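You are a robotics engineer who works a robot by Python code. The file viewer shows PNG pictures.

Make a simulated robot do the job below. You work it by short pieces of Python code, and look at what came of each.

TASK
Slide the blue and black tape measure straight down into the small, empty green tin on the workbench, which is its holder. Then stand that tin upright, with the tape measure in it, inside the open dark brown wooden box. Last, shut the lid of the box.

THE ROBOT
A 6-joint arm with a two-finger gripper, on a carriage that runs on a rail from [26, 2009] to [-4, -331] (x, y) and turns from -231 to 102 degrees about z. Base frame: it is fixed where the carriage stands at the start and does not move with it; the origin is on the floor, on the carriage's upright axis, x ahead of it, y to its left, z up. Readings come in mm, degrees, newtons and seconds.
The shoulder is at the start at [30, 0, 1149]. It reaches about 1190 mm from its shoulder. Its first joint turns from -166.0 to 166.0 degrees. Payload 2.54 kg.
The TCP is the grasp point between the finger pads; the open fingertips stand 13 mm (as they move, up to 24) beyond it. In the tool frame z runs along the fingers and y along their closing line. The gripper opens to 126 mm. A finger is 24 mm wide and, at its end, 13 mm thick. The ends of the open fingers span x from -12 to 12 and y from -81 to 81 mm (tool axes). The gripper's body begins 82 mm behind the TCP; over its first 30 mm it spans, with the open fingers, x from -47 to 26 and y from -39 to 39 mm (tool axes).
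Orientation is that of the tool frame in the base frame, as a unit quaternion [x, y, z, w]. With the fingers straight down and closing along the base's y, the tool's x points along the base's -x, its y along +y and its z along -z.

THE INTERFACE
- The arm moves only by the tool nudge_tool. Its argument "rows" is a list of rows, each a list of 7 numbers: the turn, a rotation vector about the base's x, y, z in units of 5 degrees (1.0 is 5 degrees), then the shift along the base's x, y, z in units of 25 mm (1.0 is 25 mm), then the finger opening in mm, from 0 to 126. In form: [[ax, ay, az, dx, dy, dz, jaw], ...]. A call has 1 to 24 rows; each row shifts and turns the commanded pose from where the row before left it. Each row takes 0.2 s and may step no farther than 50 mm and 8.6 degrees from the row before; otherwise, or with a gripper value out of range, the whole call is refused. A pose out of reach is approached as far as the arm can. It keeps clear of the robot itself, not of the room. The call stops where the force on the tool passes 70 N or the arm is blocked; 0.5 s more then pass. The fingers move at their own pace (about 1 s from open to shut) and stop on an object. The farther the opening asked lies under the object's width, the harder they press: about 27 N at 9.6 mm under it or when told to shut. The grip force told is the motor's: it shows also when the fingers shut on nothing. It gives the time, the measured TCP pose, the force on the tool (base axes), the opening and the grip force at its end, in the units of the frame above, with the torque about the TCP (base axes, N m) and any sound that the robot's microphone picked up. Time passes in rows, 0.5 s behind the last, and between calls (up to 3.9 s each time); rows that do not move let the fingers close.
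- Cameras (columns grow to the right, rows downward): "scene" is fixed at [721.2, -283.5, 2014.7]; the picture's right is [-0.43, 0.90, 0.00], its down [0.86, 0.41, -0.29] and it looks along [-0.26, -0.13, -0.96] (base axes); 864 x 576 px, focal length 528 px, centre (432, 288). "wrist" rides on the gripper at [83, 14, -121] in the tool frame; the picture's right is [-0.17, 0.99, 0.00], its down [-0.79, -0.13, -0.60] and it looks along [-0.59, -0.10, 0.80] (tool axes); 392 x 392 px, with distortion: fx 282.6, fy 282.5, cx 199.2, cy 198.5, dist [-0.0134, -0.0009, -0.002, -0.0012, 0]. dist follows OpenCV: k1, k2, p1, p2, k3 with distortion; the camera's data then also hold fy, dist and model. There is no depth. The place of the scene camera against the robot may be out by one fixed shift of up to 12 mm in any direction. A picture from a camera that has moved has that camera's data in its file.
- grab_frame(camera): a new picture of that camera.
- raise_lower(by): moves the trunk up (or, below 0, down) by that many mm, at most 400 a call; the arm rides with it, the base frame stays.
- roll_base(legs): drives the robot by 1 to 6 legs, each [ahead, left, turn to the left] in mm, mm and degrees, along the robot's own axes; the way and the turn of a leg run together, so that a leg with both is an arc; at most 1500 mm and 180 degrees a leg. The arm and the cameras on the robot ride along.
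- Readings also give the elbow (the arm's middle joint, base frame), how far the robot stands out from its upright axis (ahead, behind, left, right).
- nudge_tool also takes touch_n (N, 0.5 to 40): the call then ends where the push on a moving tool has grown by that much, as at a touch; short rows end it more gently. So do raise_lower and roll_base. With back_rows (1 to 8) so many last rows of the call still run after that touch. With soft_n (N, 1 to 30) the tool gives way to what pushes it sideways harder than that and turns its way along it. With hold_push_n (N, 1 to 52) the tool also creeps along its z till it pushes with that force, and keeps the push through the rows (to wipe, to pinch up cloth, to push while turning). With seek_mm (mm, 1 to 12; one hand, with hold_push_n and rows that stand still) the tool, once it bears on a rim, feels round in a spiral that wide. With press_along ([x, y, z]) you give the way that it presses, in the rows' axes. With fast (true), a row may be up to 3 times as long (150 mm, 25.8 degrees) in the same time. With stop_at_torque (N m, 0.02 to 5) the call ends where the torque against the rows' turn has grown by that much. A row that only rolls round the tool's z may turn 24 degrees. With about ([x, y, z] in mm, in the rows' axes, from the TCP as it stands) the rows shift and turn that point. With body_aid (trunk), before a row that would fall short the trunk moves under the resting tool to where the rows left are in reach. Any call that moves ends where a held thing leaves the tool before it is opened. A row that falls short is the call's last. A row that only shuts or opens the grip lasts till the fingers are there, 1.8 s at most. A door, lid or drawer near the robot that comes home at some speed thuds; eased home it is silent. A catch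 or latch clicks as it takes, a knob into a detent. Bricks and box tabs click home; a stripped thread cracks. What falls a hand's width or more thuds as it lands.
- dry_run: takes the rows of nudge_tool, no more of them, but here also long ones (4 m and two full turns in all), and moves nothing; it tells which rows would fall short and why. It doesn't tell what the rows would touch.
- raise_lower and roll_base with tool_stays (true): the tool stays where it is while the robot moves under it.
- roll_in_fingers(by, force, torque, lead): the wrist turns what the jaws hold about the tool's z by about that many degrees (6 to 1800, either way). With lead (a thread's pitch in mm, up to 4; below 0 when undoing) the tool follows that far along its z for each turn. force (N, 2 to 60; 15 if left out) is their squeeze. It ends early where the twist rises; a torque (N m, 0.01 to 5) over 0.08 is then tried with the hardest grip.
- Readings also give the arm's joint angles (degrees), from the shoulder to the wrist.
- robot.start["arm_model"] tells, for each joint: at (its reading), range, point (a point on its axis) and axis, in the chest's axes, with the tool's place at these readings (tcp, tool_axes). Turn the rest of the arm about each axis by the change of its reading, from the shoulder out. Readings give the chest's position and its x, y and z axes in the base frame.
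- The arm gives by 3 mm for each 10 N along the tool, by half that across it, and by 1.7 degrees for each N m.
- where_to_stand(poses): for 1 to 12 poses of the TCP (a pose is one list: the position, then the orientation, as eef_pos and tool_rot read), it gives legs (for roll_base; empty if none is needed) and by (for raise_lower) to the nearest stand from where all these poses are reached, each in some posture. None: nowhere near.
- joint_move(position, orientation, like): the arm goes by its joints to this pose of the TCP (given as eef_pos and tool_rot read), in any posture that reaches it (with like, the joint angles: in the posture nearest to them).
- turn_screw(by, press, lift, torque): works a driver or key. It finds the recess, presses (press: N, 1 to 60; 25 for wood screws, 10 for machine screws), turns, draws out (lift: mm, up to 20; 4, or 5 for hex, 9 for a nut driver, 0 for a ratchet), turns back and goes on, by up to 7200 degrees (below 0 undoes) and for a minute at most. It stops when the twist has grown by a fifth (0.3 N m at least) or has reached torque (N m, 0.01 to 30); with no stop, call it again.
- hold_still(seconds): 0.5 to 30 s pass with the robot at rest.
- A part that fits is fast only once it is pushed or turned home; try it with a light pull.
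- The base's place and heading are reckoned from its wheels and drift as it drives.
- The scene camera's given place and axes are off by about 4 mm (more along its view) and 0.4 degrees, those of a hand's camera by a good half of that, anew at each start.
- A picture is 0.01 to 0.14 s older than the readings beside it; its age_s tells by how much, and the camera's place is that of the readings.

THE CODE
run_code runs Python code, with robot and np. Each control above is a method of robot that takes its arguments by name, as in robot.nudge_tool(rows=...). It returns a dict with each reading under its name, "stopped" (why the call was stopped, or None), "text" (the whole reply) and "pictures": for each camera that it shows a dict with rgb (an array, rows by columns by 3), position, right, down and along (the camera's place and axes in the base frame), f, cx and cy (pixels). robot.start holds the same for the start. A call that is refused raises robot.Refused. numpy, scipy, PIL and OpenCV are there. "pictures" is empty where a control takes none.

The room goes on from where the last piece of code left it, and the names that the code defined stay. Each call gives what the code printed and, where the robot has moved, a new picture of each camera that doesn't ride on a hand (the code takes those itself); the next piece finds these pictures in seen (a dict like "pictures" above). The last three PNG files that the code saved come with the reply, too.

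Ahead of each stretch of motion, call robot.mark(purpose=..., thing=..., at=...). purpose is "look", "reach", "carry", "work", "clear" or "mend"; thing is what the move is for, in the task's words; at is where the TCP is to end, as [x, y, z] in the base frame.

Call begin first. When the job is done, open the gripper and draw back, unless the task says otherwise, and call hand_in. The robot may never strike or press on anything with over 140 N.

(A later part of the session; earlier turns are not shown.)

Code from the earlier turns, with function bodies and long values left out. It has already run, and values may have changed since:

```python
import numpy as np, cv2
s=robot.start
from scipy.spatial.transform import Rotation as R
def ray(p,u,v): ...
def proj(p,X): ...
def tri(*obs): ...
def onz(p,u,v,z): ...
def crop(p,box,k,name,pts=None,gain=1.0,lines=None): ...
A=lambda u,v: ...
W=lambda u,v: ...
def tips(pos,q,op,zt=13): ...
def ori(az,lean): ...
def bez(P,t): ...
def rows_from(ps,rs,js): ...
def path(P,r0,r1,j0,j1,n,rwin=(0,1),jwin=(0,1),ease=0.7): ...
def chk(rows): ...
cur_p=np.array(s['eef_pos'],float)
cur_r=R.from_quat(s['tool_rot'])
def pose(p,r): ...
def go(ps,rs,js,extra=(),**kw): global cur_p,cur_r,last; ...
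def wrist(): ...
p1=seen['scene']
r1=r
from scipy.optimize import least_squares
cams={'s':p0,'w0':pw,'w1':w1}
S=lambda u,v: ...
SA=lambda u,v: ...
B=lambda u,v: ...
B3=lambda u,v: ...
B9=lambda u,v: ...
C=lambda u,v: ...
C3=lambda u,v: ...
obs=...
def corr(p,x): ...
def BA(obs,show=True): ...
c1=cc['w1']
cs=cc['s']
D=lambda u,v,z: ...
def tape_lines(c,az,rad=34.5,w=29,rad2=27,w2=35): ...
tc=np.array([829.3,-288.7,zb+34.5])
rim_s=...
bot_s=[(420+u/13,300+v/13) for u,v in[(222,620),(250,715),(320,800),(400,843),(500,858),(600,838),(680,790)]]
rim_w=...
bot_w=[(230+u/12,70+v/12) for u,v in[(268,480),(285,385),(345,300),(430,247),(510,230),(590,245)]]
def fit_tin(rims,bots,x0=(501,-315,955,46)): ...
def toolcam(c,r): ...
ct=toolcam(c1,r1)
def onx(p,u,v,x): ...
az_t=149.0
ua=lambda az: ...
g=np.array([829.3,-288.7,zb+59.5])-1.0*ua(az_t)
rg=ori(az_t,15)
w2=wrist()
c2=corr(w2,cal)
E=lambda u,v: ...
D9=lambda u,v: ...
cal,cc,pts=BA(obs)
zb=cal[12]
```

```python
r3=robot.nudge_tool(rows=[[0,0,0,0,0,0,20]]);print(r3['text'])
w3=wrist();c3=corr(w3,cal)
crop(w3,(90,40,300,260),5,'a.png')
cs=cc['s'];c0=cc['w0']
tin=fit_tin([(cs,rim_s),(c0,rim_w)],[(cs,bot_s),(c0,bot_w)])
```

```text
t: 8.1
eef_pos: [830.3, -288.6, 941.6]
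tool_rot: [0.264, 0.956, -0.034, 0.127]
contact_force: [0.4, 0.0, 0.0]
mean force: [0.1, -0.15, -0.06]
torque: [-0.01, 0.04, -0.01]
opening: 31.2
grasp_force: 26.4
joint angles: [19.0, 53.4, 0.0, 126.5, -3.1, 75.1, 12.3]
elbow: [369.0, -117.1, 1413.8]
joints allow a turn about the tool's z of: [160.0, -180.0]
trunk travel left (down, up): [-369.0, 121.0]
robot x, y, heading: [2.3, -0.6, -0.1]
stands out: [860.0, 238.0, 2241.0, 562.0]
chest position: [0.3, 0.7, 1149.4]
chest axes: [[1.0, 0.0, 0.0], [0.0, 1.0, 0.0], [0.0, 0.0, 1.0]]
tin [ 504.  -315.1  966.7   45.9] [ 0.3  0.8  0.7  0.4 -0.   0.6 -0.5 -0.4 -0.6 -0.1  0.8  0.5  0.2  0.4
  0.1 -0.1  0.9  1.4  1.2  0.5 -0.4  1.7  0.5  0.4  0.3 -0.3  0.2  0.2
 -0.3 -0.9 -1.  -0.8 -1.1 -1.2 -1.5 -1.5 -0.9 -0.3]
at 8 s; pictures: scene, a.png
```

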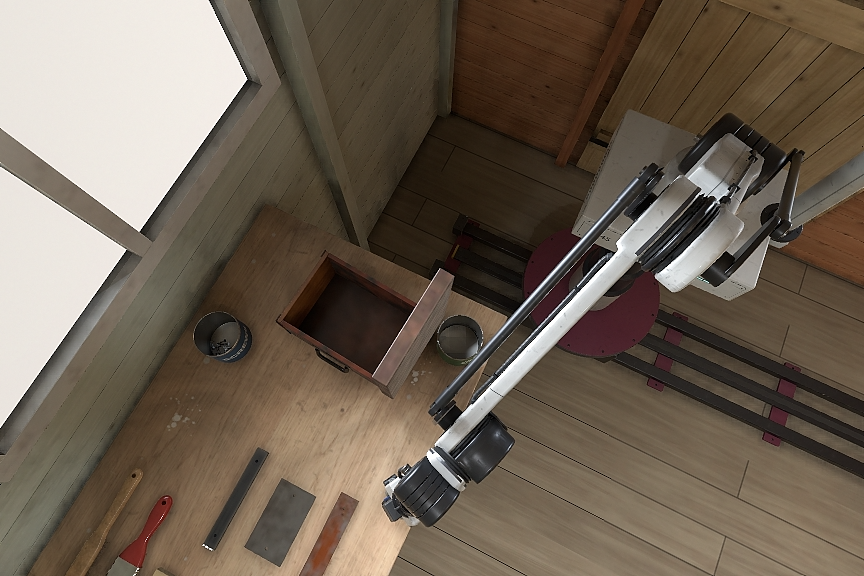

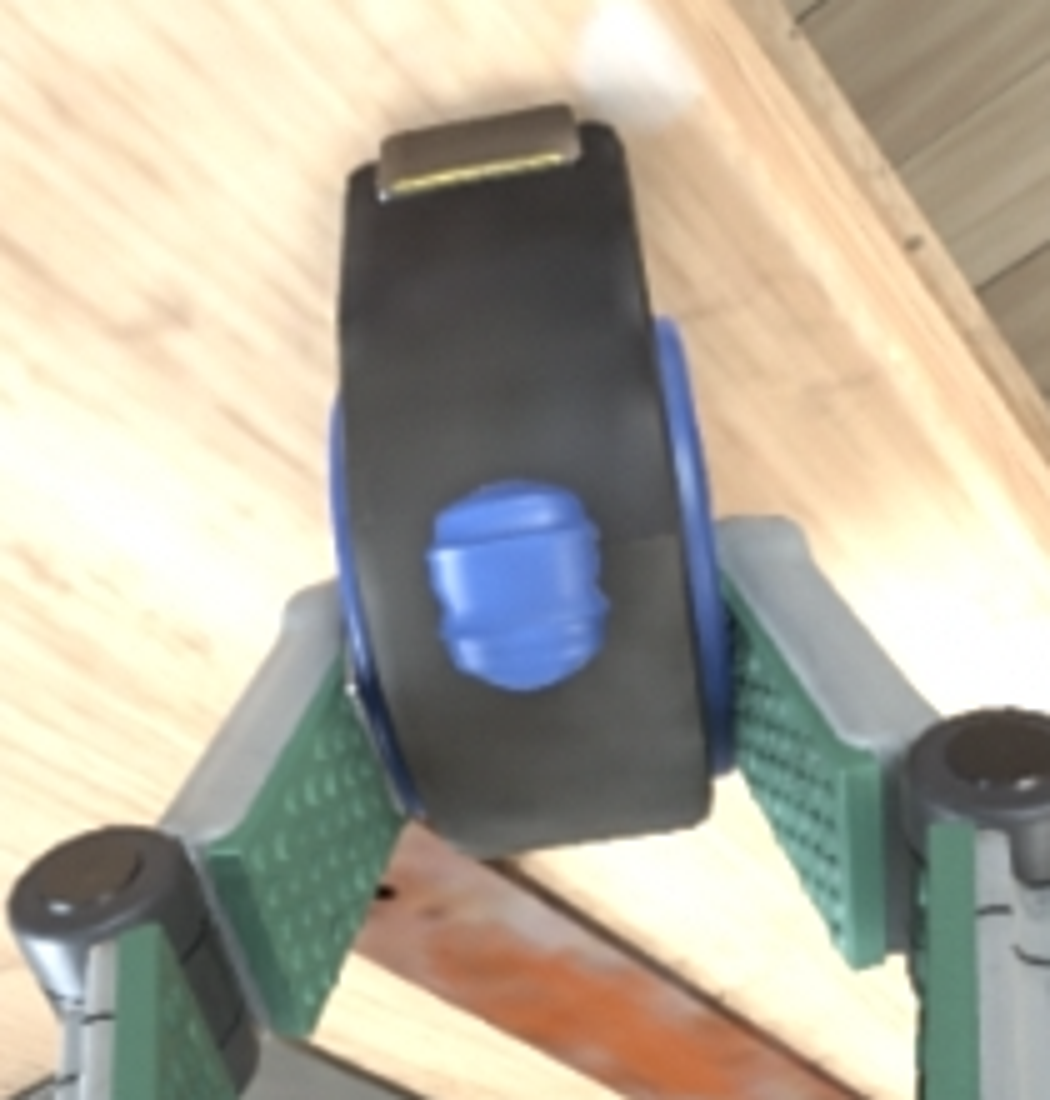

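```python
ct=toolcam(c3,r3)
for n,(u,v,x) in dict(padLb=(245,850,12.5),padRb=(845,765,12.5),kL=(90,872,14.5),kR=(997,750,14.5),kLo=(8,905,14.5),tipLo=(286,602,10),tipRo=(803,530,10)).items():
    print(n,onx(ct,90+u/5,40+v/5,x).round(1))
for n,(u,v,x) in dict(padLb=(362,640,12.5),padRb=(836,570,12.5),kL=(273,662,14.5),kR=(934,576,14.5),tipLo=(371,495,10),tipRo=(830,428,10),tipLi=(437,478,11),tipRi=(755,428,11)).items():
    print('open58',n,onx(ct,u/3,v/3,x).round(1))
az_i=100
ri=ori(az_i,15)
tin_c=np.array([tin[0],tin[1],0])
above=tin_c-1.8*ua(az_i)+[0,0,tin[2]+58.6+22]
P=[cur_p,cur_p+[0,0,110],[740,-250,1075],[560,-240,1085],above+[0,15,35],above]
ps,rs,js=path(P,cur_r,ri,20,20,20,rwin=(0.1,0.7),ease=0.9)
print(ps.round(0));rows=rows_from(ps,rs,js);chk(rows);print(robot.dry_run(rows=rows)['text'])
print('lid outer bottom',tri((cs,250+716/5,220+893/5),(cs,250+716/5,220+893/5)) if False else [onz(cs,250+716/5,220+893/5,z).round(1) for z in (995,1005)],[onz(c0,130+1170/9,95+232/9,z).round(1) for z in (995,1005)],[onz(c0,130+1075/9,95+237/9,z).round(1) for z in (995,1005)])
```

```text
padLb [ 12.5 -24.1 -30.3]
padRb [ 12.5  26.1 -29.4]
kL [ 14.5 -36.2 -33.2]
kR [ 14.5  37.3 -32.7]
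kLo [ 14.5 -42.4 -36.2]
tipLo [ 10.  -28.5  17.4]
tipRo [10.  29.1 16.3]
open58 padLb [ 12.5 -31.9 -31. ]
open58 padRb [ 12.5  34.  -29.2]
open58 kL [ 14.5 -42.7 -35.9]
open58 kR [ 14.5  44.7 -35.8]
open58 tipLo [ 10.  -42.   16.1]
open58 tipRo [10.  42.8 15.8]
open58 tipLi [ 11.  -29.1  17. ]
open58 tipRi [11.  29.9 18. ]
[[ 830. -289.  941.]
 [ 830. -289.  946.]
 [ 829. -289.  956.]
 [ 827. -288.  970.]
 [ 822. -286.  988.]
 [ 811. -283. 1006.]
 [ 794. -278. 1024.]
 [ 772. -274. 1038.]
 [ 746. -269. 1050.]
 [ 718. -266. 1059.]
 [ 689. -265. 1065.]
 [ 659. -264. 1070.]
 [ 629. -266. 1073.]
 [ 601. -269. 1075.]
 [ 575. -275. 1075.]
 [ 551. -282. 1074.]
 [ 531. -291. 1071.]
 [ 517. -300. 1066.]
 [ 508. -309. 1059.]
 [ 505. -315. 1052.]
 [ 504. -317. 1047.]]
rows 20 max step 30.2 max turn 5.9
every row is in reach
lid outer bottom [array([ 670.9, -378.9,  995. ]), array([ 671.4, -377.9, 1005. ])] [array([ 489.3, -358.5,  995. ]), array([ 485.1, -360.1, 1005. ])] [array([ 486.7, -382.2,  995. ]), array([ 482.5, -383.3, 1005. ])]
at 8 s; pictures: scene
```

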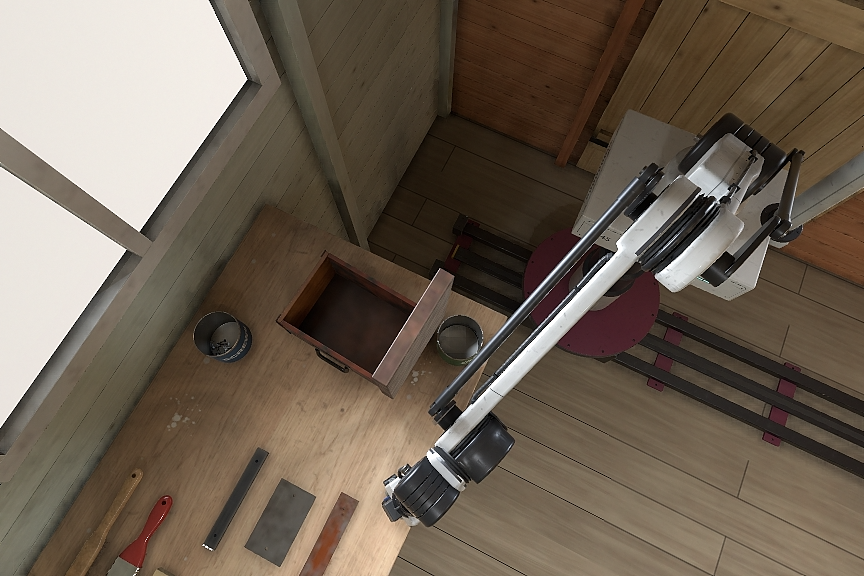

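```python
above=tin_c-1.8*ua(az_i)+[0,2,tin[2]+58.6+22]
P=[cur_p,cur_p+[0,0,110],[740,-260,1070],[580,-260,1075],above+[3,12,30],above]
robot.mark(purpose='carry',thing='blue and black tape measure',at=[float(above[0]),float(above[1]-2),944.0])
r4=go(*path(P,cur_r,ri,20,20,18,rwin=(0.08,0.75),ease=0.95))
w4=wrist();c4=corr(w4,cal)
def circ(c,r,z):
    t=np.linspace(0,2*np.pi,80);return np.stack([c[0]+r*np.cos(t),c[1]+r*np.sin(t),z+0*t],1)
crop(c4,(0,0,392,392),3,'a.png',gain=1.2,lines=[circ(tin,tin[3],tin[2]),circ(tin,tin[3]-1,zb)])
crop(c4,(60,0,320,220),5,'b.png',gain=1.3)
```

```text
rows 18 max step 33.2 max turn 6.0
t: 12.2
eef_pos: [506.0, -315.6, 1045.8]
tool_rot: [0.637, 0.76, -0.083, 0.101]
contact_force: [-0.2, 0.4, -2.7]
torque: [-0.01, 0.02, -0.01]
opening: 31.2
grasp_force: 26.8
joint angles: [28.8, 18.7, 0.0, 136.2, -11.7, 80.4, 52.1]
elbow: [157.0, -67.2, 1575.1]
joints allow a turn about the tool's z of: [120.0, -220.0]
trunk travel left (down, up): [-369.0, 121.0]
robot x, y, heading: [2.3, -0.6, -0.1]
stands out: [551.0, 238.0, 2241.0, 562.0]
chest position: [0.4, 0.6, 1149.4]
chest axes: [[1.0, 0.0, -0.0001], [0.0, 1.0, 0.0001], [0.0001, -0.0001, 1.0]]
err [ 1.7 -0.7 -1.5] [ 0.01 -0.15  0.08]
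at 12 s; pictures: scene, a.png, b.png
```

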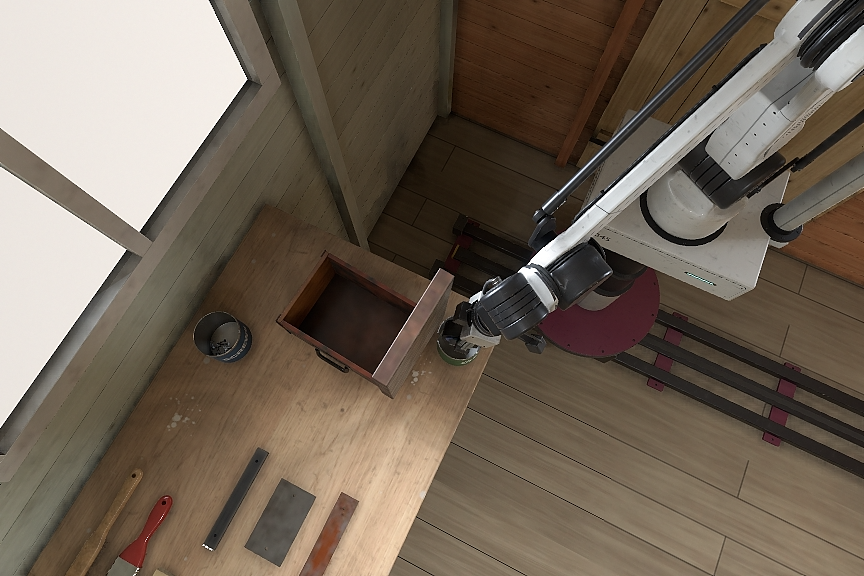

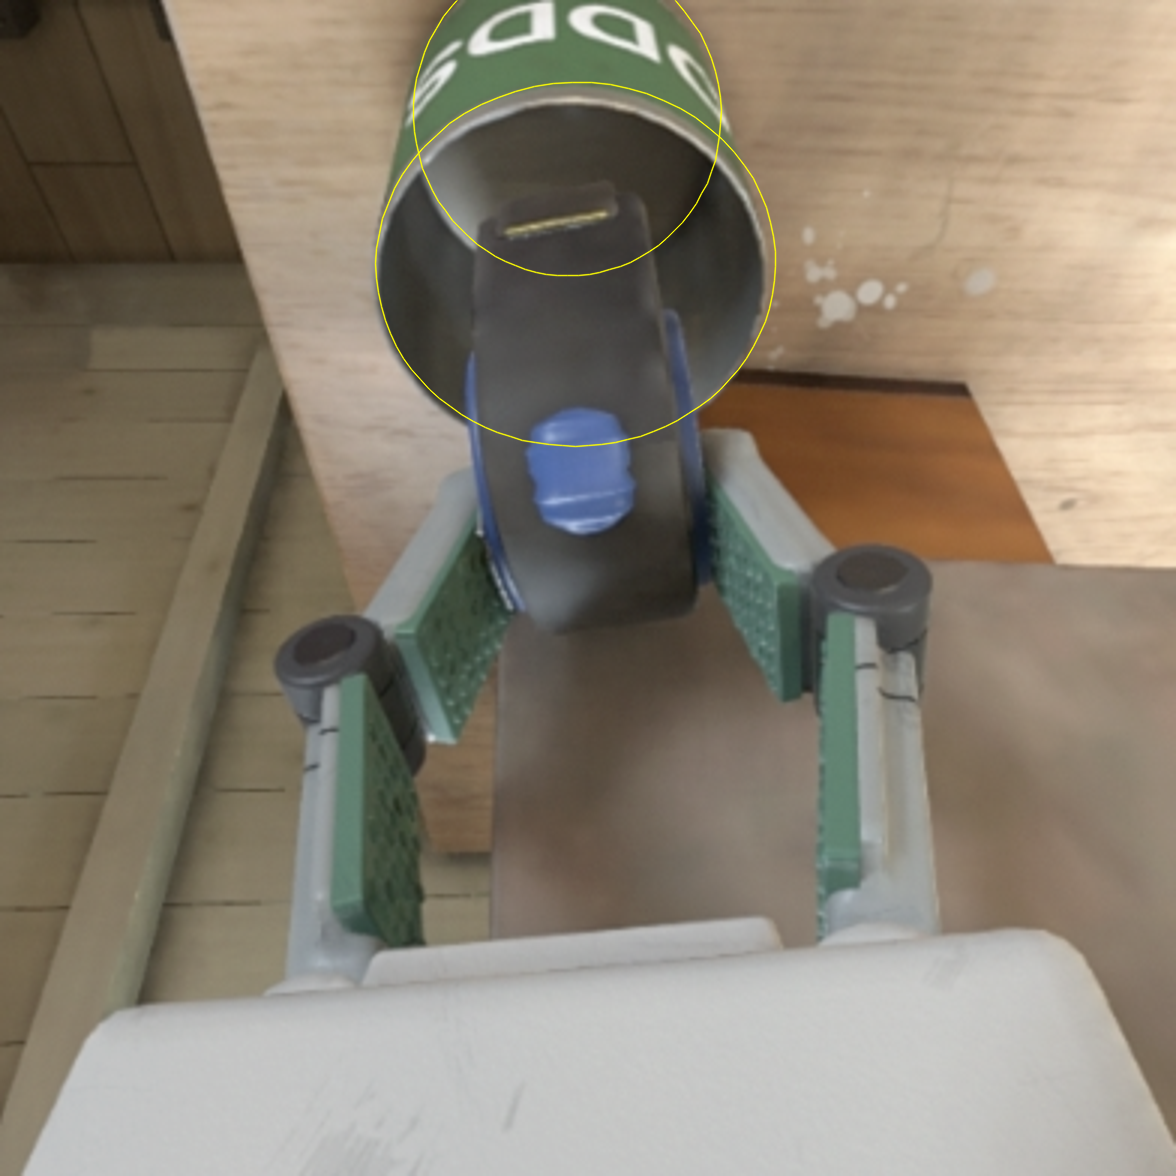

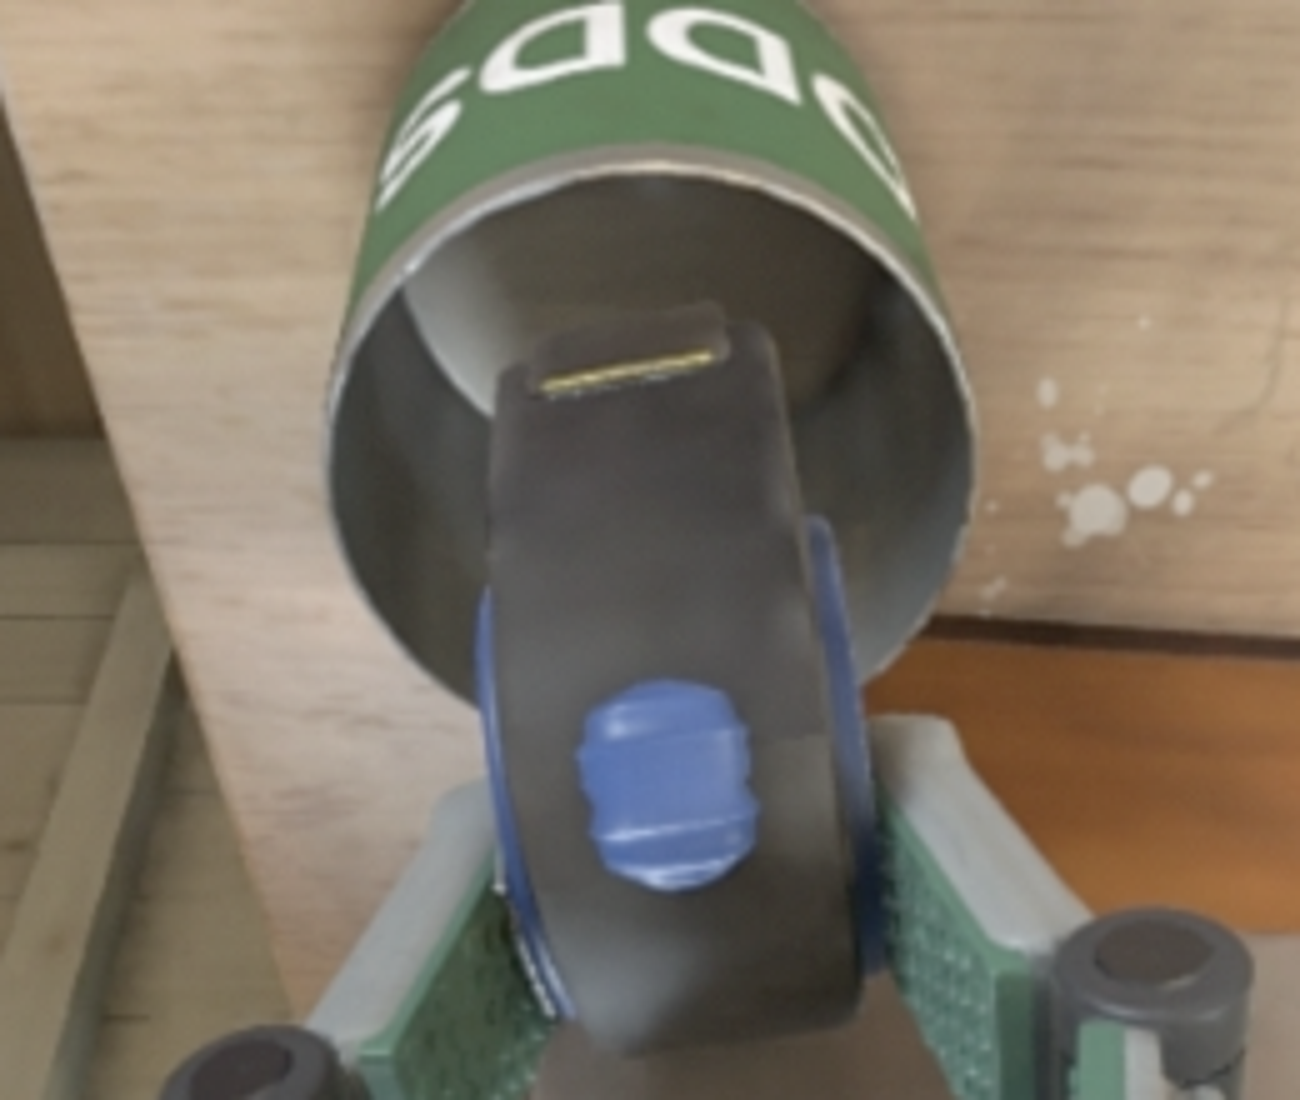

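```python
cams['w4']=w4
F=lambda u,v:('w4',60+u/5,v/5)
F3=lambda u,v:('w4',u/3,v/3)
obs['pa']=([SA(827,770),F(1097,511)],0)
obs['pb']=([SA(828,797),F(1150,487)],0)
obs['pc']=([SA(795,885),F3(980,281)],0)
obs['pd']=([SA(900,764),F(1047,391)],0)
obs.pop('nail')
cal,cc,pts=BA(obs);zb=cal[12]
cs,c0,c4=cc['s'],cc['w0'],cc['w4']
rim_4=[(60+u/5,v/5) for u,v in[(335,395),(368,320),(410,268),(480,213),(560,178),(650,165),(740,178),(820,215),(890,265),(940,330),(970,410),(975,480),(955,570),(900,652),(328,470),(343,560),(398,650),(460,702)]]
tin=fit_tin([(cs,rim_s),(c0,rim_w),(c4,rim_4),(c4,rim_4)],[])
for z in (962,964,966,968):
    Q=np.array([onz(c4,u,v,z)[:2] for u,v in rim_4])
    o=least_squares(lambda x:np.linalg.norm(Q-x[:2],axis=1)-x[2],[504,-315,45]);print(z,o.x.round(1),o.fun.std().round(2))
crop(c4,(60,0,320,220),5,'b.png',gain=1.3,lines=[circ(tin,tin[3]-0.7,tin[2]),circ(tin,tin[3]-1.5,zb+2)])
print('box base',onz(c4,965/3,383/3,zb),onz(c4,745/3,369/3,zb))
```

```text
cost 16.989930111573567 cal [ 5.5000e-01  4.1900e+00 -1.1490e+01 -1.0000e-02  2.9000e-01 -1.4000e-01
 -2.0100e+00 -3.5000e-01 -1.4300e+00 -2.3000e-01  4.0000e-02 -3.0000e-02
  8.8257e+02]
g1 [ 898.2 -519.4  884.5] [0.09, 0.26]
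g2 [ 899.5 -440.8  884.5] [0.37, 0.1, 0.31]
g3 [1038.1 -442.6  883.9] [0.24, 0.29, 0.29, 0.46]
g4 [1037.2 -521.4  884.6] [0.47, 0.17, 0.51, 0.41]
gh1 [ 917.  -482.1  884.5] [0.11, 0.22]
gh2 [1021.3 -482.1  885. ] [0.2, 0.13, 0.37]
r1 [ 870.  -399.3  885.7] [0.37, 0.32, 0.3]
r2 [ 870.  -360.8  885.8] [0.25, 0.2]
r3 [1067.  -362.9  885.5] [0.16, 0.16, 0.14]
r4 [1068.8 -401.9  885.7] [0.13, 0.27, 0.35]
rh [ 894.9 -382.2  885.6] [0.92, 0.24, 0.25]
bh1 [ 892.  -580.1  889. ] [0.17, 0.26, 0.45, 0.32]
bh2 [1042.8 -581.7  889.3] [0.12, 0.1, 0.49, 0.27]
spot [ 804.5 -253.2  882.5] [0.84, 0.31, 0.04]
button [ 809.4 -277.8  942.9] [0.36, 1.27, 0.28]
corner [ 398.7 -244.8  882.6] [0.03, 0.03]
spot1 [ 452.2 -802.5  882.6] [0.06, 0.06]
spot2 [ 527.9 -809.9  882.5] [0.33, 0.49]
rimA [ 465.8 -634.5  997.3] [0.0, 0.0]
rimB [ 634.5 -649.2  997.1] [0.39, 0.8]
lid1 [ 482.1 -376.4 1258.5] [0.05, 0.05]
lid2 [ 484.8 -352.6 1258.3] [0.26, 0.24]
lid3 [ 667.7 -393.  1261.4] [0.06, 0.08]
lid4 [ 670.4 -369.6 1259.2] [0.22, 0.3]
hookL [ 789.3 -277.6  890.5] [0.23, 0.15]
hookR [ 799.6 -259.8  891.9] [0.04, 0.03]
pa [ 597.2 -371.5  882.7] [0.15, 0.09]
pb [ 607.2 -366.   882.6] [0.1, 0.06]
pc [ 645.4 -362.2  882.5] [0.19, 0.1]
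pd [ 581.  -344.8  882.6] [0.24, 0.1]
tin [ 501.6 -316.1  967.3   46. ] [-0.2  0.1 -0.1 -0.3 -0.5  0.5 -0.5 -0.2 -0.3  0.3  1.1  0.6  0.   0.1
 -0.3 -0.5  0.5  1.1  1.   0.4 -0.4  1.8  0.6  0.3  0.  -0.2 -0.2 -0.3
 -0.1  0.2  0.3  0.1 -0.5 -0.4 -0.4 -0.4 -0.4  0.  -0.  -0.5 -0.1  0.1
  0.1 -0.2 -0.2 -0.3 -0.1  0.2  0.3  0.1 -0.5 -0.4 -0.4 -0.4 -0.4  0.
 -0.  -0.5 -0.1  0.1  0.1]
962 [ 501.7 -319.6   46.6] 0.26
964 [ 501.6 -318.3   46.1] 0.25
966 [ 501.6 -317.    45.5] 0.25
968 [ 501.5 -315.7   45. ] 0.25
box base [ 655.64209609 -405.78199024  882.57193238] [ 568.03709866 -397.70051251  882.57193238]
at 12 s; pictures: b.png
```

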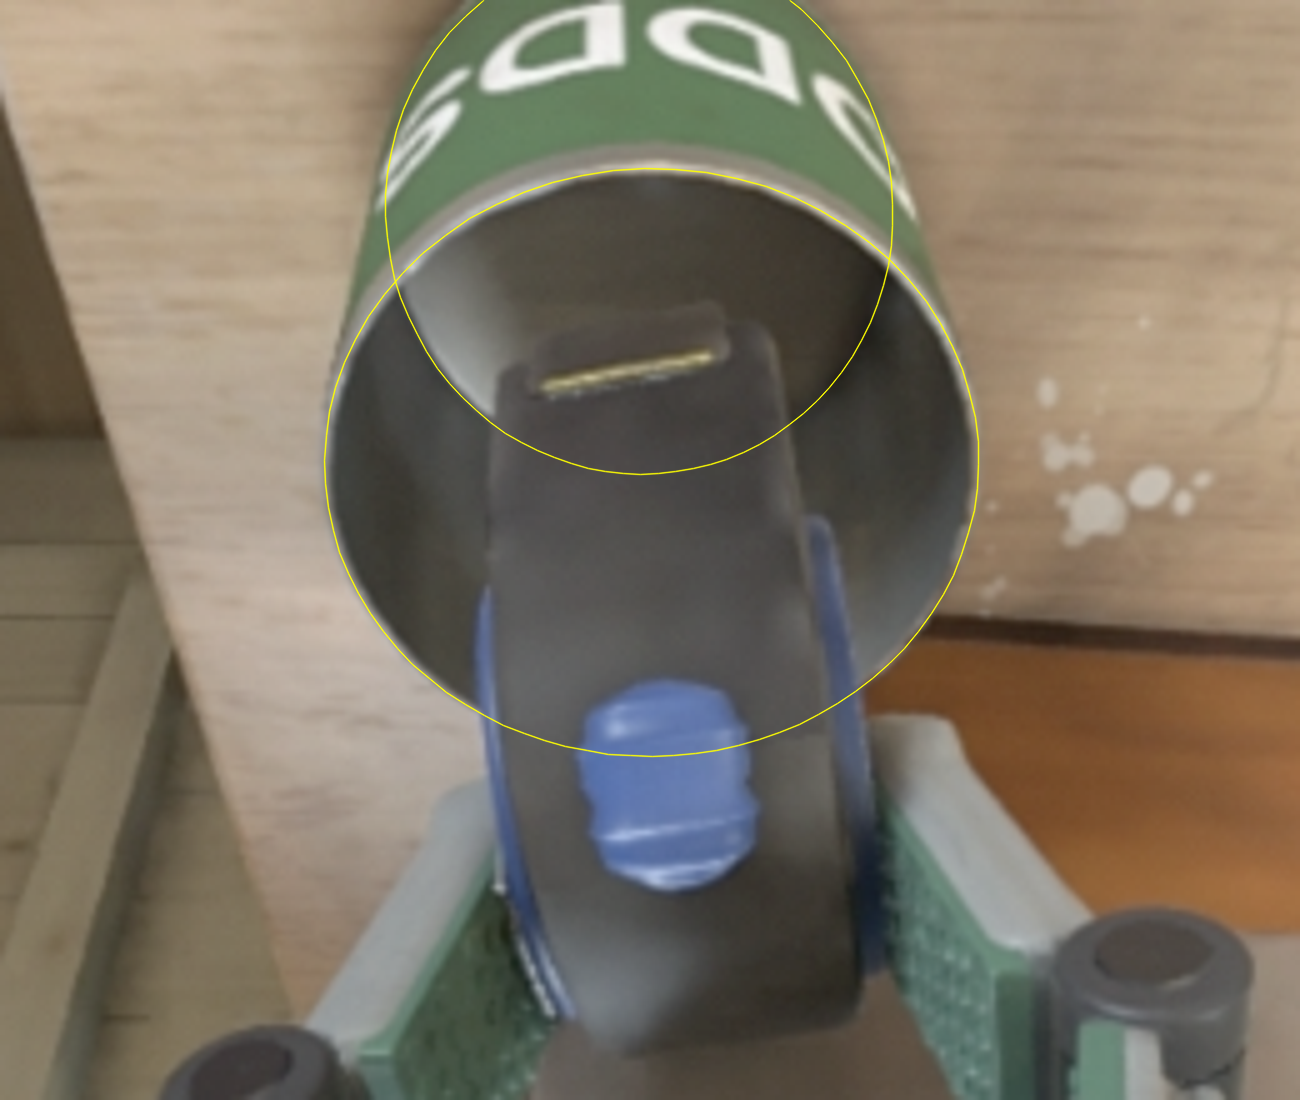

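```python
tx,ty=501.2,-318.7
zs=[1044,1039,1034]+list(np.linspace(1029,954,6))+[950.5,947.5,945.5,944,943]
ps=np.array([cur_p]+[[cur_p[0]+(tx-cur_p[0])*min(1,(i+1)/3),cur_p[1]+(ty-cur_p[1])*min(1,(i+1)/3),z] for i,z in enumerate(zs)])
rs=R.concatenate([cur_r]*len(ps))
robot.mark(purpose='carry',thing='blue and black tape measure',at=[tx,ty,943.0])
r5=go(ps,rs,[20]*len(ps),touch_n=3.5)
w5=wrist();c5=corr(w5,cal)
crop(c5,(0,0,392,392),3,'a.png',gain=1.3,lines=[circ(tin,tin[3]-0.7,tin[2]),circ(tin,tin[3]-1,zb)])
```

```text
rows 14 max step 15.0 max turn 0.0
t: 17.4
eef_pos: [501.3, -318.4, 948.9]
tool_rot: [0.637, 0.76, -0.083, 0.101]
contact_force: [0.2, -0.7, -3.0]
torque: [0.02, -0.01, -0.03]
opening: 31.2
grasp_force: 27.1
joint angles: [29.5, 30.2, 0.0, 150.6, -11.6, 80.3, 51.4]
elbow: [227.5, -109.9, 1534.3]
joints allow a turn about the tool's z of: [120.0, -220.0]
trunk travel left (down, up): [-369.0, 121.0]
robot x, y, heading: [2.3, -0.6, -0.1]
stands out: [547.0, 238.0, 2241.0, 562.0]
chest position: [0.5, 0.6, 1149.3]
chest axes: [[1.0, 0.0, -0.0002], [0.0, 1.0, 0.0001], [0.0002, -0.0001, 1.0]]
stopped in row 13: the force on the tool changed by as much as was asked; the commanded pose now lies on the row's line, as far along as the tool got
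err [0.1 0.3 5.9] [ 0.01 -0.15  0.08]
at 17 s; pictures: scene, a.png
```

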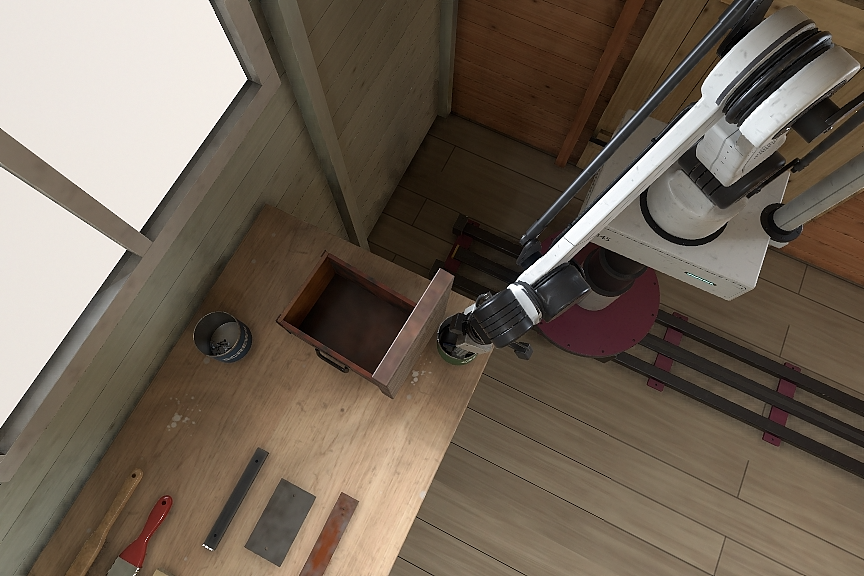

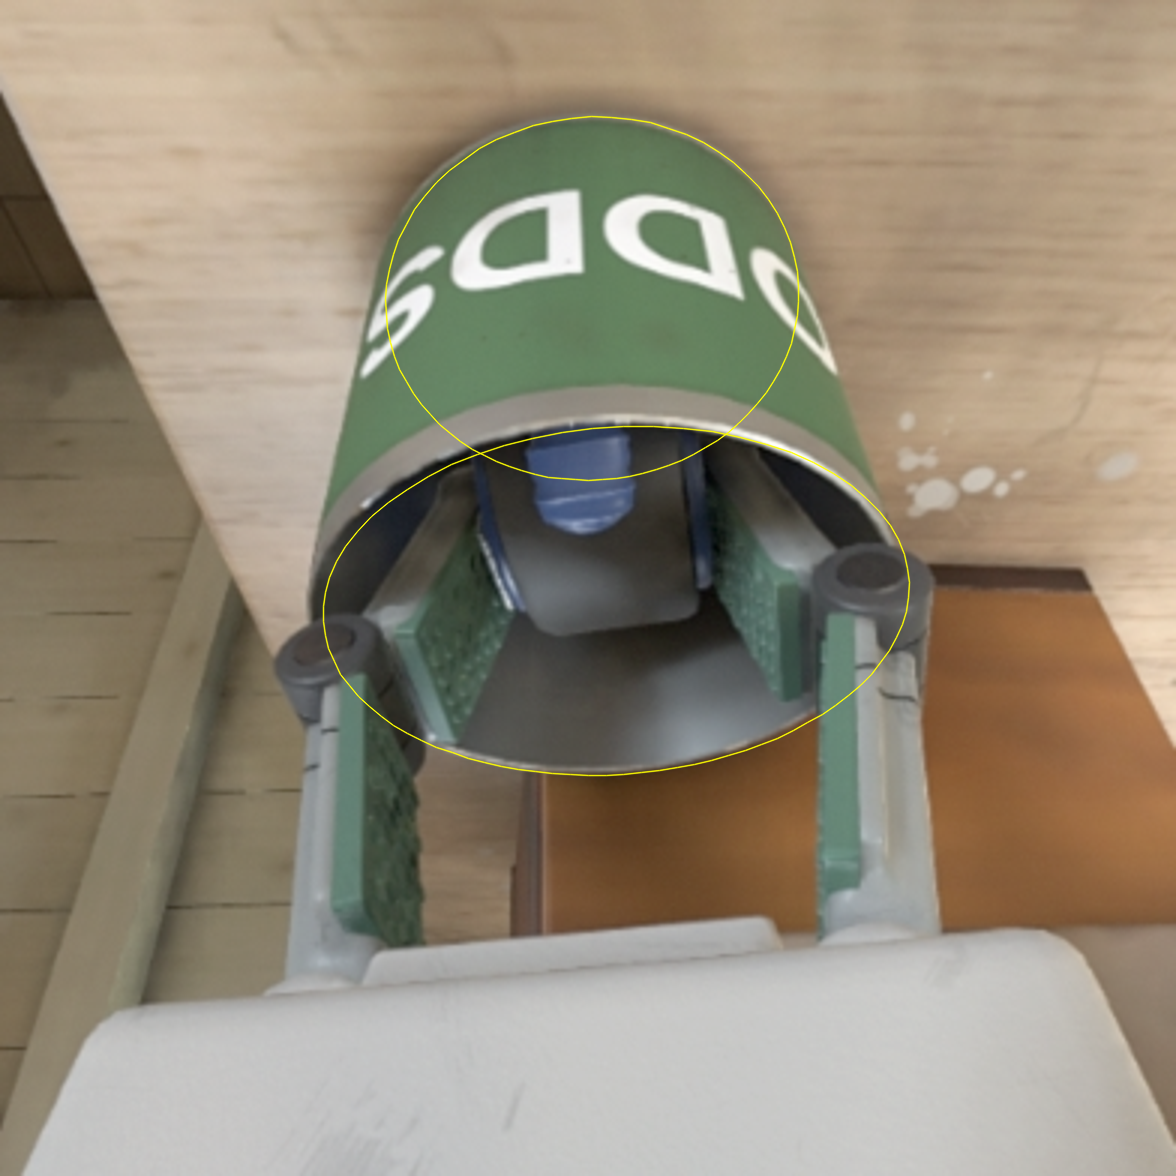

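```python
rim_5=[(u/3,v/3) for u,v in[(312,600),(325,550),(370,502),(430,462),(500,435),(600,419),(680,423),(760,441),(820,470),(870,510),(800,718),(740,745),(660,764),(580,770),(500,762),(440,742)]]
bot_5=[(u/3,v/3) for u,v in[(400,215),(440,172),(500,135),(560,118),(620,118),(700,142),(760,190)]]
tin=fit_tin([(c5,rim_5),(c4,rim_4)],[(c5,bot_5)])
cur_p=np.array([tx,ty,949.3])
robot.mark(purpose='clear',thing='blue and black tape measure',at=[tx,ty,998.0])
zs=[948.3,948.3,948.3,953,966,982,994,998]
js=[20,30,41,41,41,41,41,41,41]
ps=np.array([cur_p]+[[tx,ty,z] for z in zs]);rs=R.concatenate([cur_r]*len(ps))
r6=go(ps,rs,js)
w6=wrist();c6=corr(w6,cal)
crop(c6,(0,0,392,392),3,'a.png',gain=1.3,lines=[circ(tin,tin[3]-0.7,tin[2]),circ(tin,tin[3]-1,zb)])
```

```text
tin [ 501.1 -317.6  965.1   46.6] [ 1.2  1.3  0.6  0.6  0.5  0.3 -0.2 -0.5 -0.9 -0.7 -0.1  0.  -0.1  0.3
  0.4 -0.5 -0.7 -0.6 -0.6 -0.3  0.2  0.4  0.3 -0.2  0.   0.1  0.1  0.2
  0.6  0.5 -1.  -0.6 -0.4 -0.3  0.6  0.1  0.   0.1 -0.1 -0.2 -0.3]
rows 8 max step 16.0 max turn 0.0
t: 19.5
eef_pos: [501.7, -318.9, 996.2]
tool_rot: [0.637, 0.76, -0.083, 0.1]
contact_force: [0.5, -0.2, -2.7]
torque: [-0.02, 0.01, 0.01]
opening: 36.7
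grasp_force: 0.1
joint angles: [29.5, 24.3, 0.0, 143.9, -11.6, 80.3, 51.5]
elbow: [191.3, -88.5, 1553.3]
joints allow a turn about the tool's z of: [120.0, -220.0]
trunk travel left (down, up): [-369.0, 121.0]
robot x, y, heading: [2.3, -0.6, -0.1]
stands out: [549.0, 238.0, 2241.0, 562.0]
chest position: [0.4, 0.7, 1149.4]
chest axes: [[1.0, 0.0, -0.0001], [0.0, 1.0, 0.0001], [0.0001, -0.0001, 1.0]]
err [ 0.5 -0.2 -1.8] [ 0.08 -0.06  0.07]
at 20 s; pictures: scene, a.png
```

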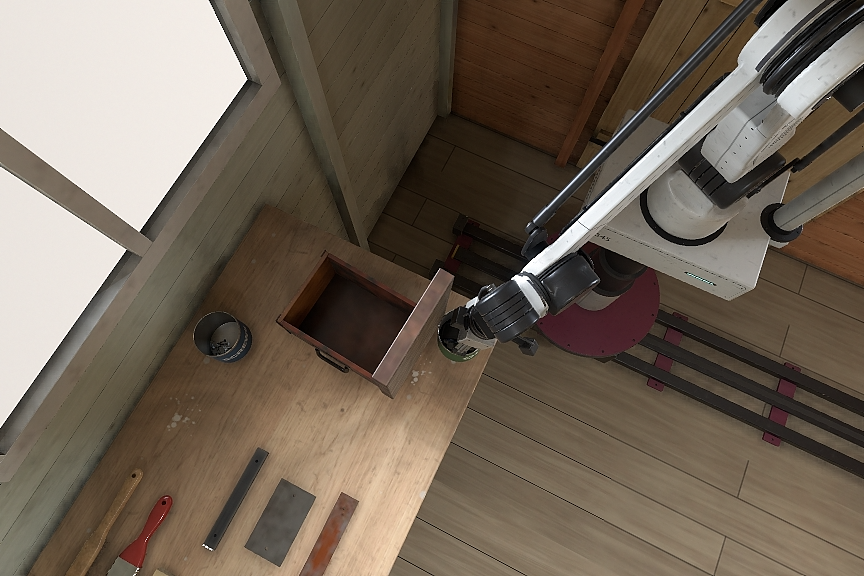

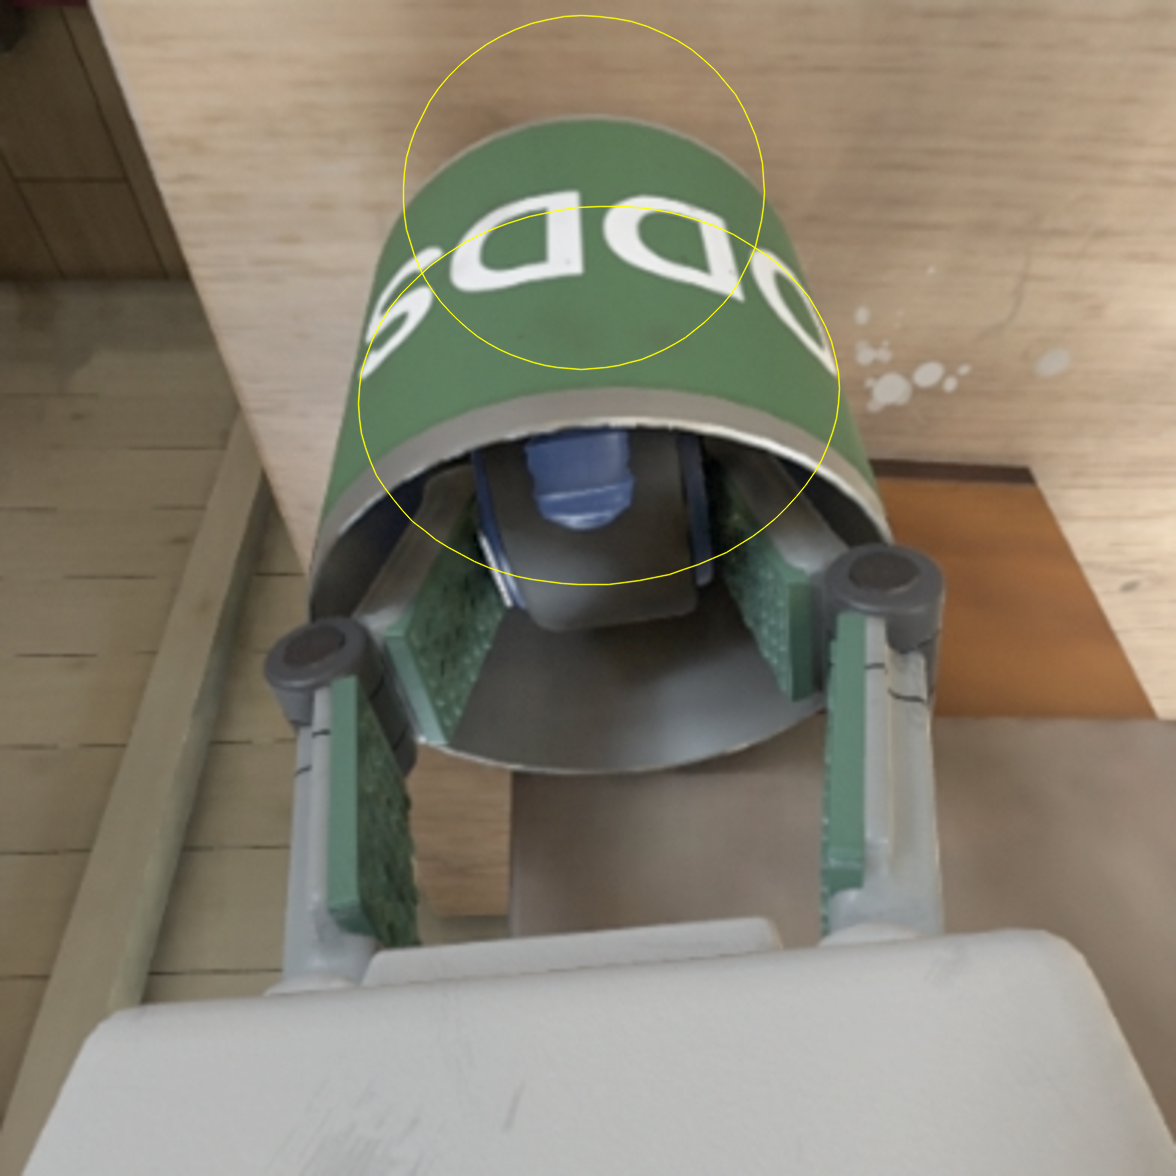

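```python
robot.mark(purpose='mend',thing='green tin',at=[tx,ty,948.0])
zs=[993,982,968,957,951,948.6,947.8,947.8,947.8]
js=[41]*8+[35.5,35.5]
ps=np.array([cur_p]+[[tx,ty,z] for z in zs]);rs=R.concatenate([cur_r]*len(ps))
r7=go(ps,rs,js)
w7=wrist();c7=corr(w7,cal)
crop(c7,(0,0,392,392),3,'a.png',gain=1.3,lines=[circ(tin,tin[3]-0.7,tin[2]),circ(tin,tin[3]-1,zb)])
crop(c7,(80,120,320,270),6,'b.png',gain=1.7)
```

```text
rows 9 max step 14.0 max turn 0.0
t: 26.4
eef_pos: [500.5, -319.3, 948.0]
tool_rot: [0.637, 0.76, -0.084, 0.1]
contact_force: [-0.3, -0.6, 4.0]
mean force: [0.51, -0.07, 3.18]
torque: [0.02, 0.05, 0.01]
opening: 32.8
grasp_force: 0.0
joint angles: [29.4, 30.3, 0.0, 150.7, -11.7, 80.4, 51.5]
elbow: [229.0, -113.0, 1533.7]
joints allow a turn about the tool's z of: [120.0, -220.0]
trunk travel left (down, up): [-369.0, 121.0]
robot x, y, heading: [2.3, -0.6, -0.1]
stands out: [547.0, 238.0, 2241.0, 562.0]
chest position: [0.2, 0.8, 1149.4]
chest axes: [[1.0, 0.0, 0.0001], [0.0, 1.0, -0.0001], [-0.0001, 0.0001, 1.0]]
err [-0.7 -0.6  0.2] [-0.01  0.01  0.06]
at 26 s; pictures: scene, a.png, b.png
```

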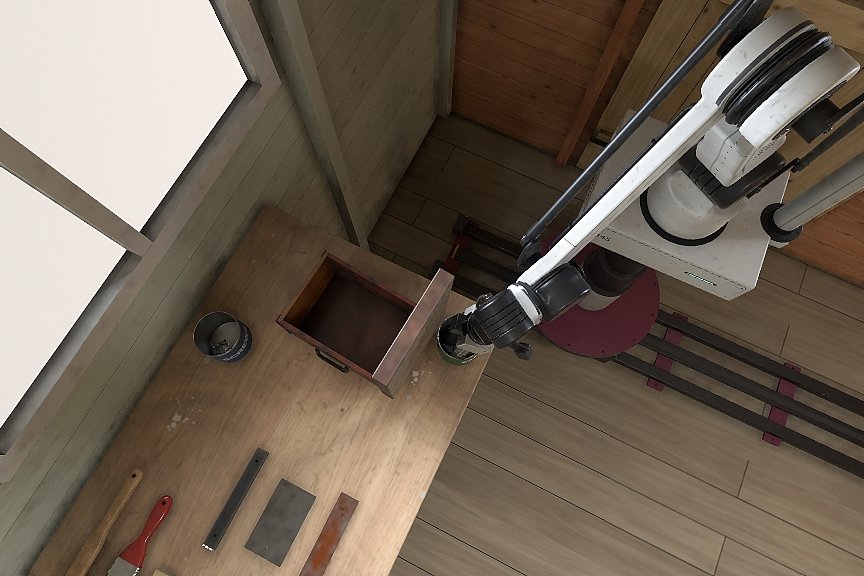

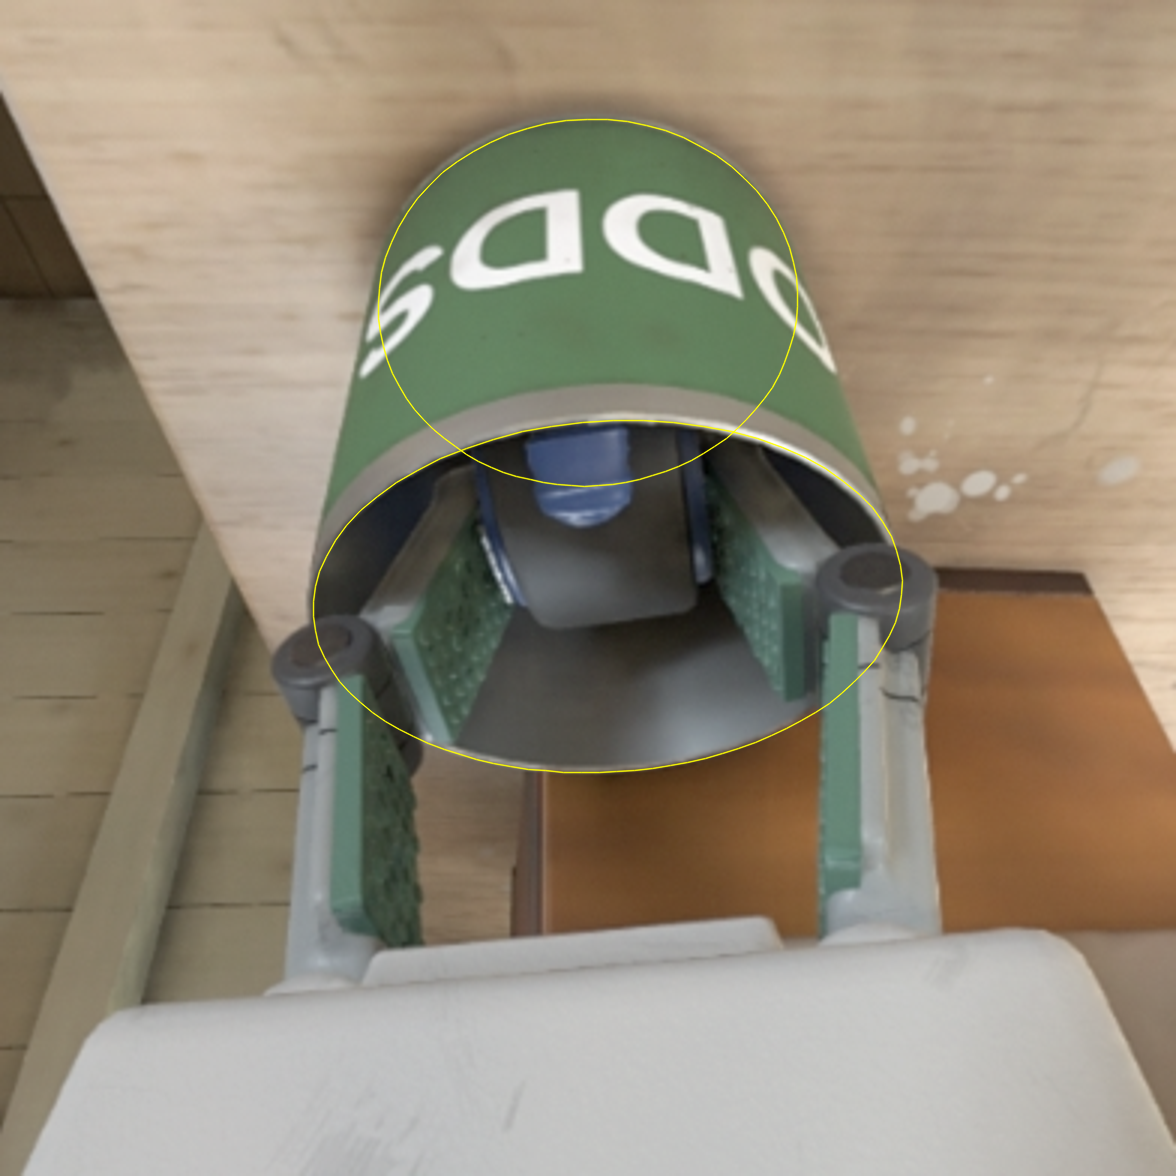

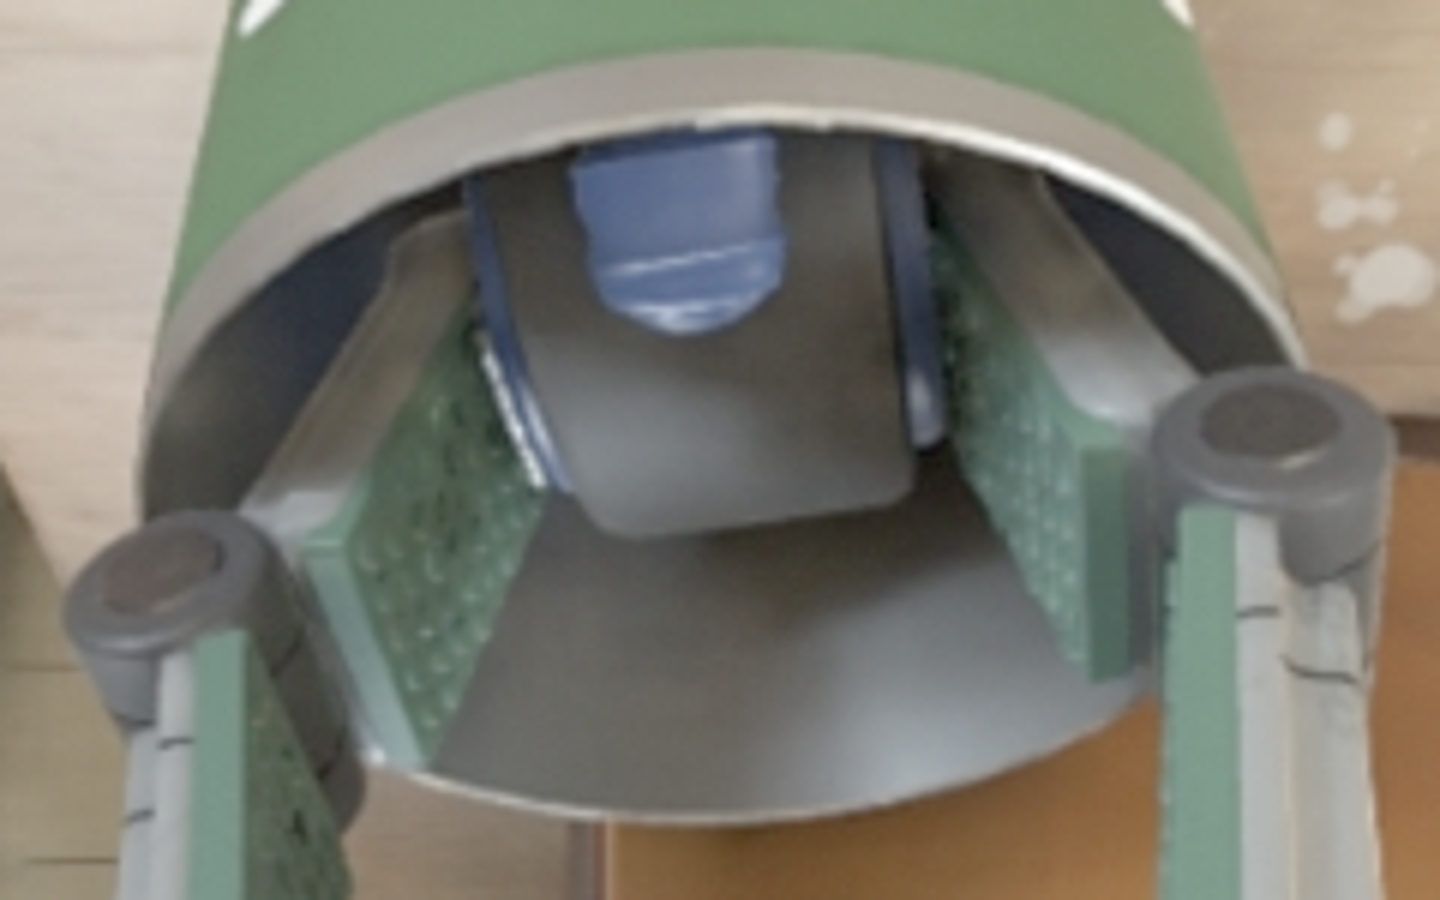

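```python
robot.mark(purpose='clear',thing='blue and black tape measure',at=[tx,ty,998.0])
zs=[950.5,955,962]
ps=np.array([cur_p]+[[tx-0.4,ty-0.5,z] for z in zs]);rs=R.concatenate([cur_r]*len(ps))
r8=go(ps,rs,[35.5]*4)
w8=wrist();c8=corr(w8,cal)
crop(c8,(0,0,392,392),3,'a.png',gain=1.3,lines=[circ(tin,tin[3]-0.7,tin[2]),circ(tin,tin[3]-1,zb)])
```

```text
rows 3 max step 7.0 max turn 0.0
t: 27.5
eef_pos: [501.1, -320.4, 961.2]
tool_rot: [0.636, 0.76, -0.083, 0.101]
contact_force: [-1.0, 0.2, 0.2]
torque: [-0.01, 0.0, 0.01]
opening: 33.4
grasp_force: 0.1
joint angles: [29.5, 28.5, 0.0, 148.7, -11.6, 80.3, 51.4]
elbow: [212.1, -103.5, 1541.0]
joints allow a turn about the tool's z of: [120.0, -220.0]
trunk travel left (down, up): [-369.0, 121.0]
robot x, y, heading: [2.3, -0.6, -0.1]
stands out: [547.0, 238.0, 2241.0, 562.0]
chest position: [0.3, 0.7, 1149.4]
chest axes: [[1.0, 0.0, 0.0], [0.0, 1.0, 0.0], [0.0, 0.0, 1.0]]
err [ 0.3 -1.2 -0.8] [-0.01 -0.14  0.17]
at 28 s; pictures: scene, a.png
```

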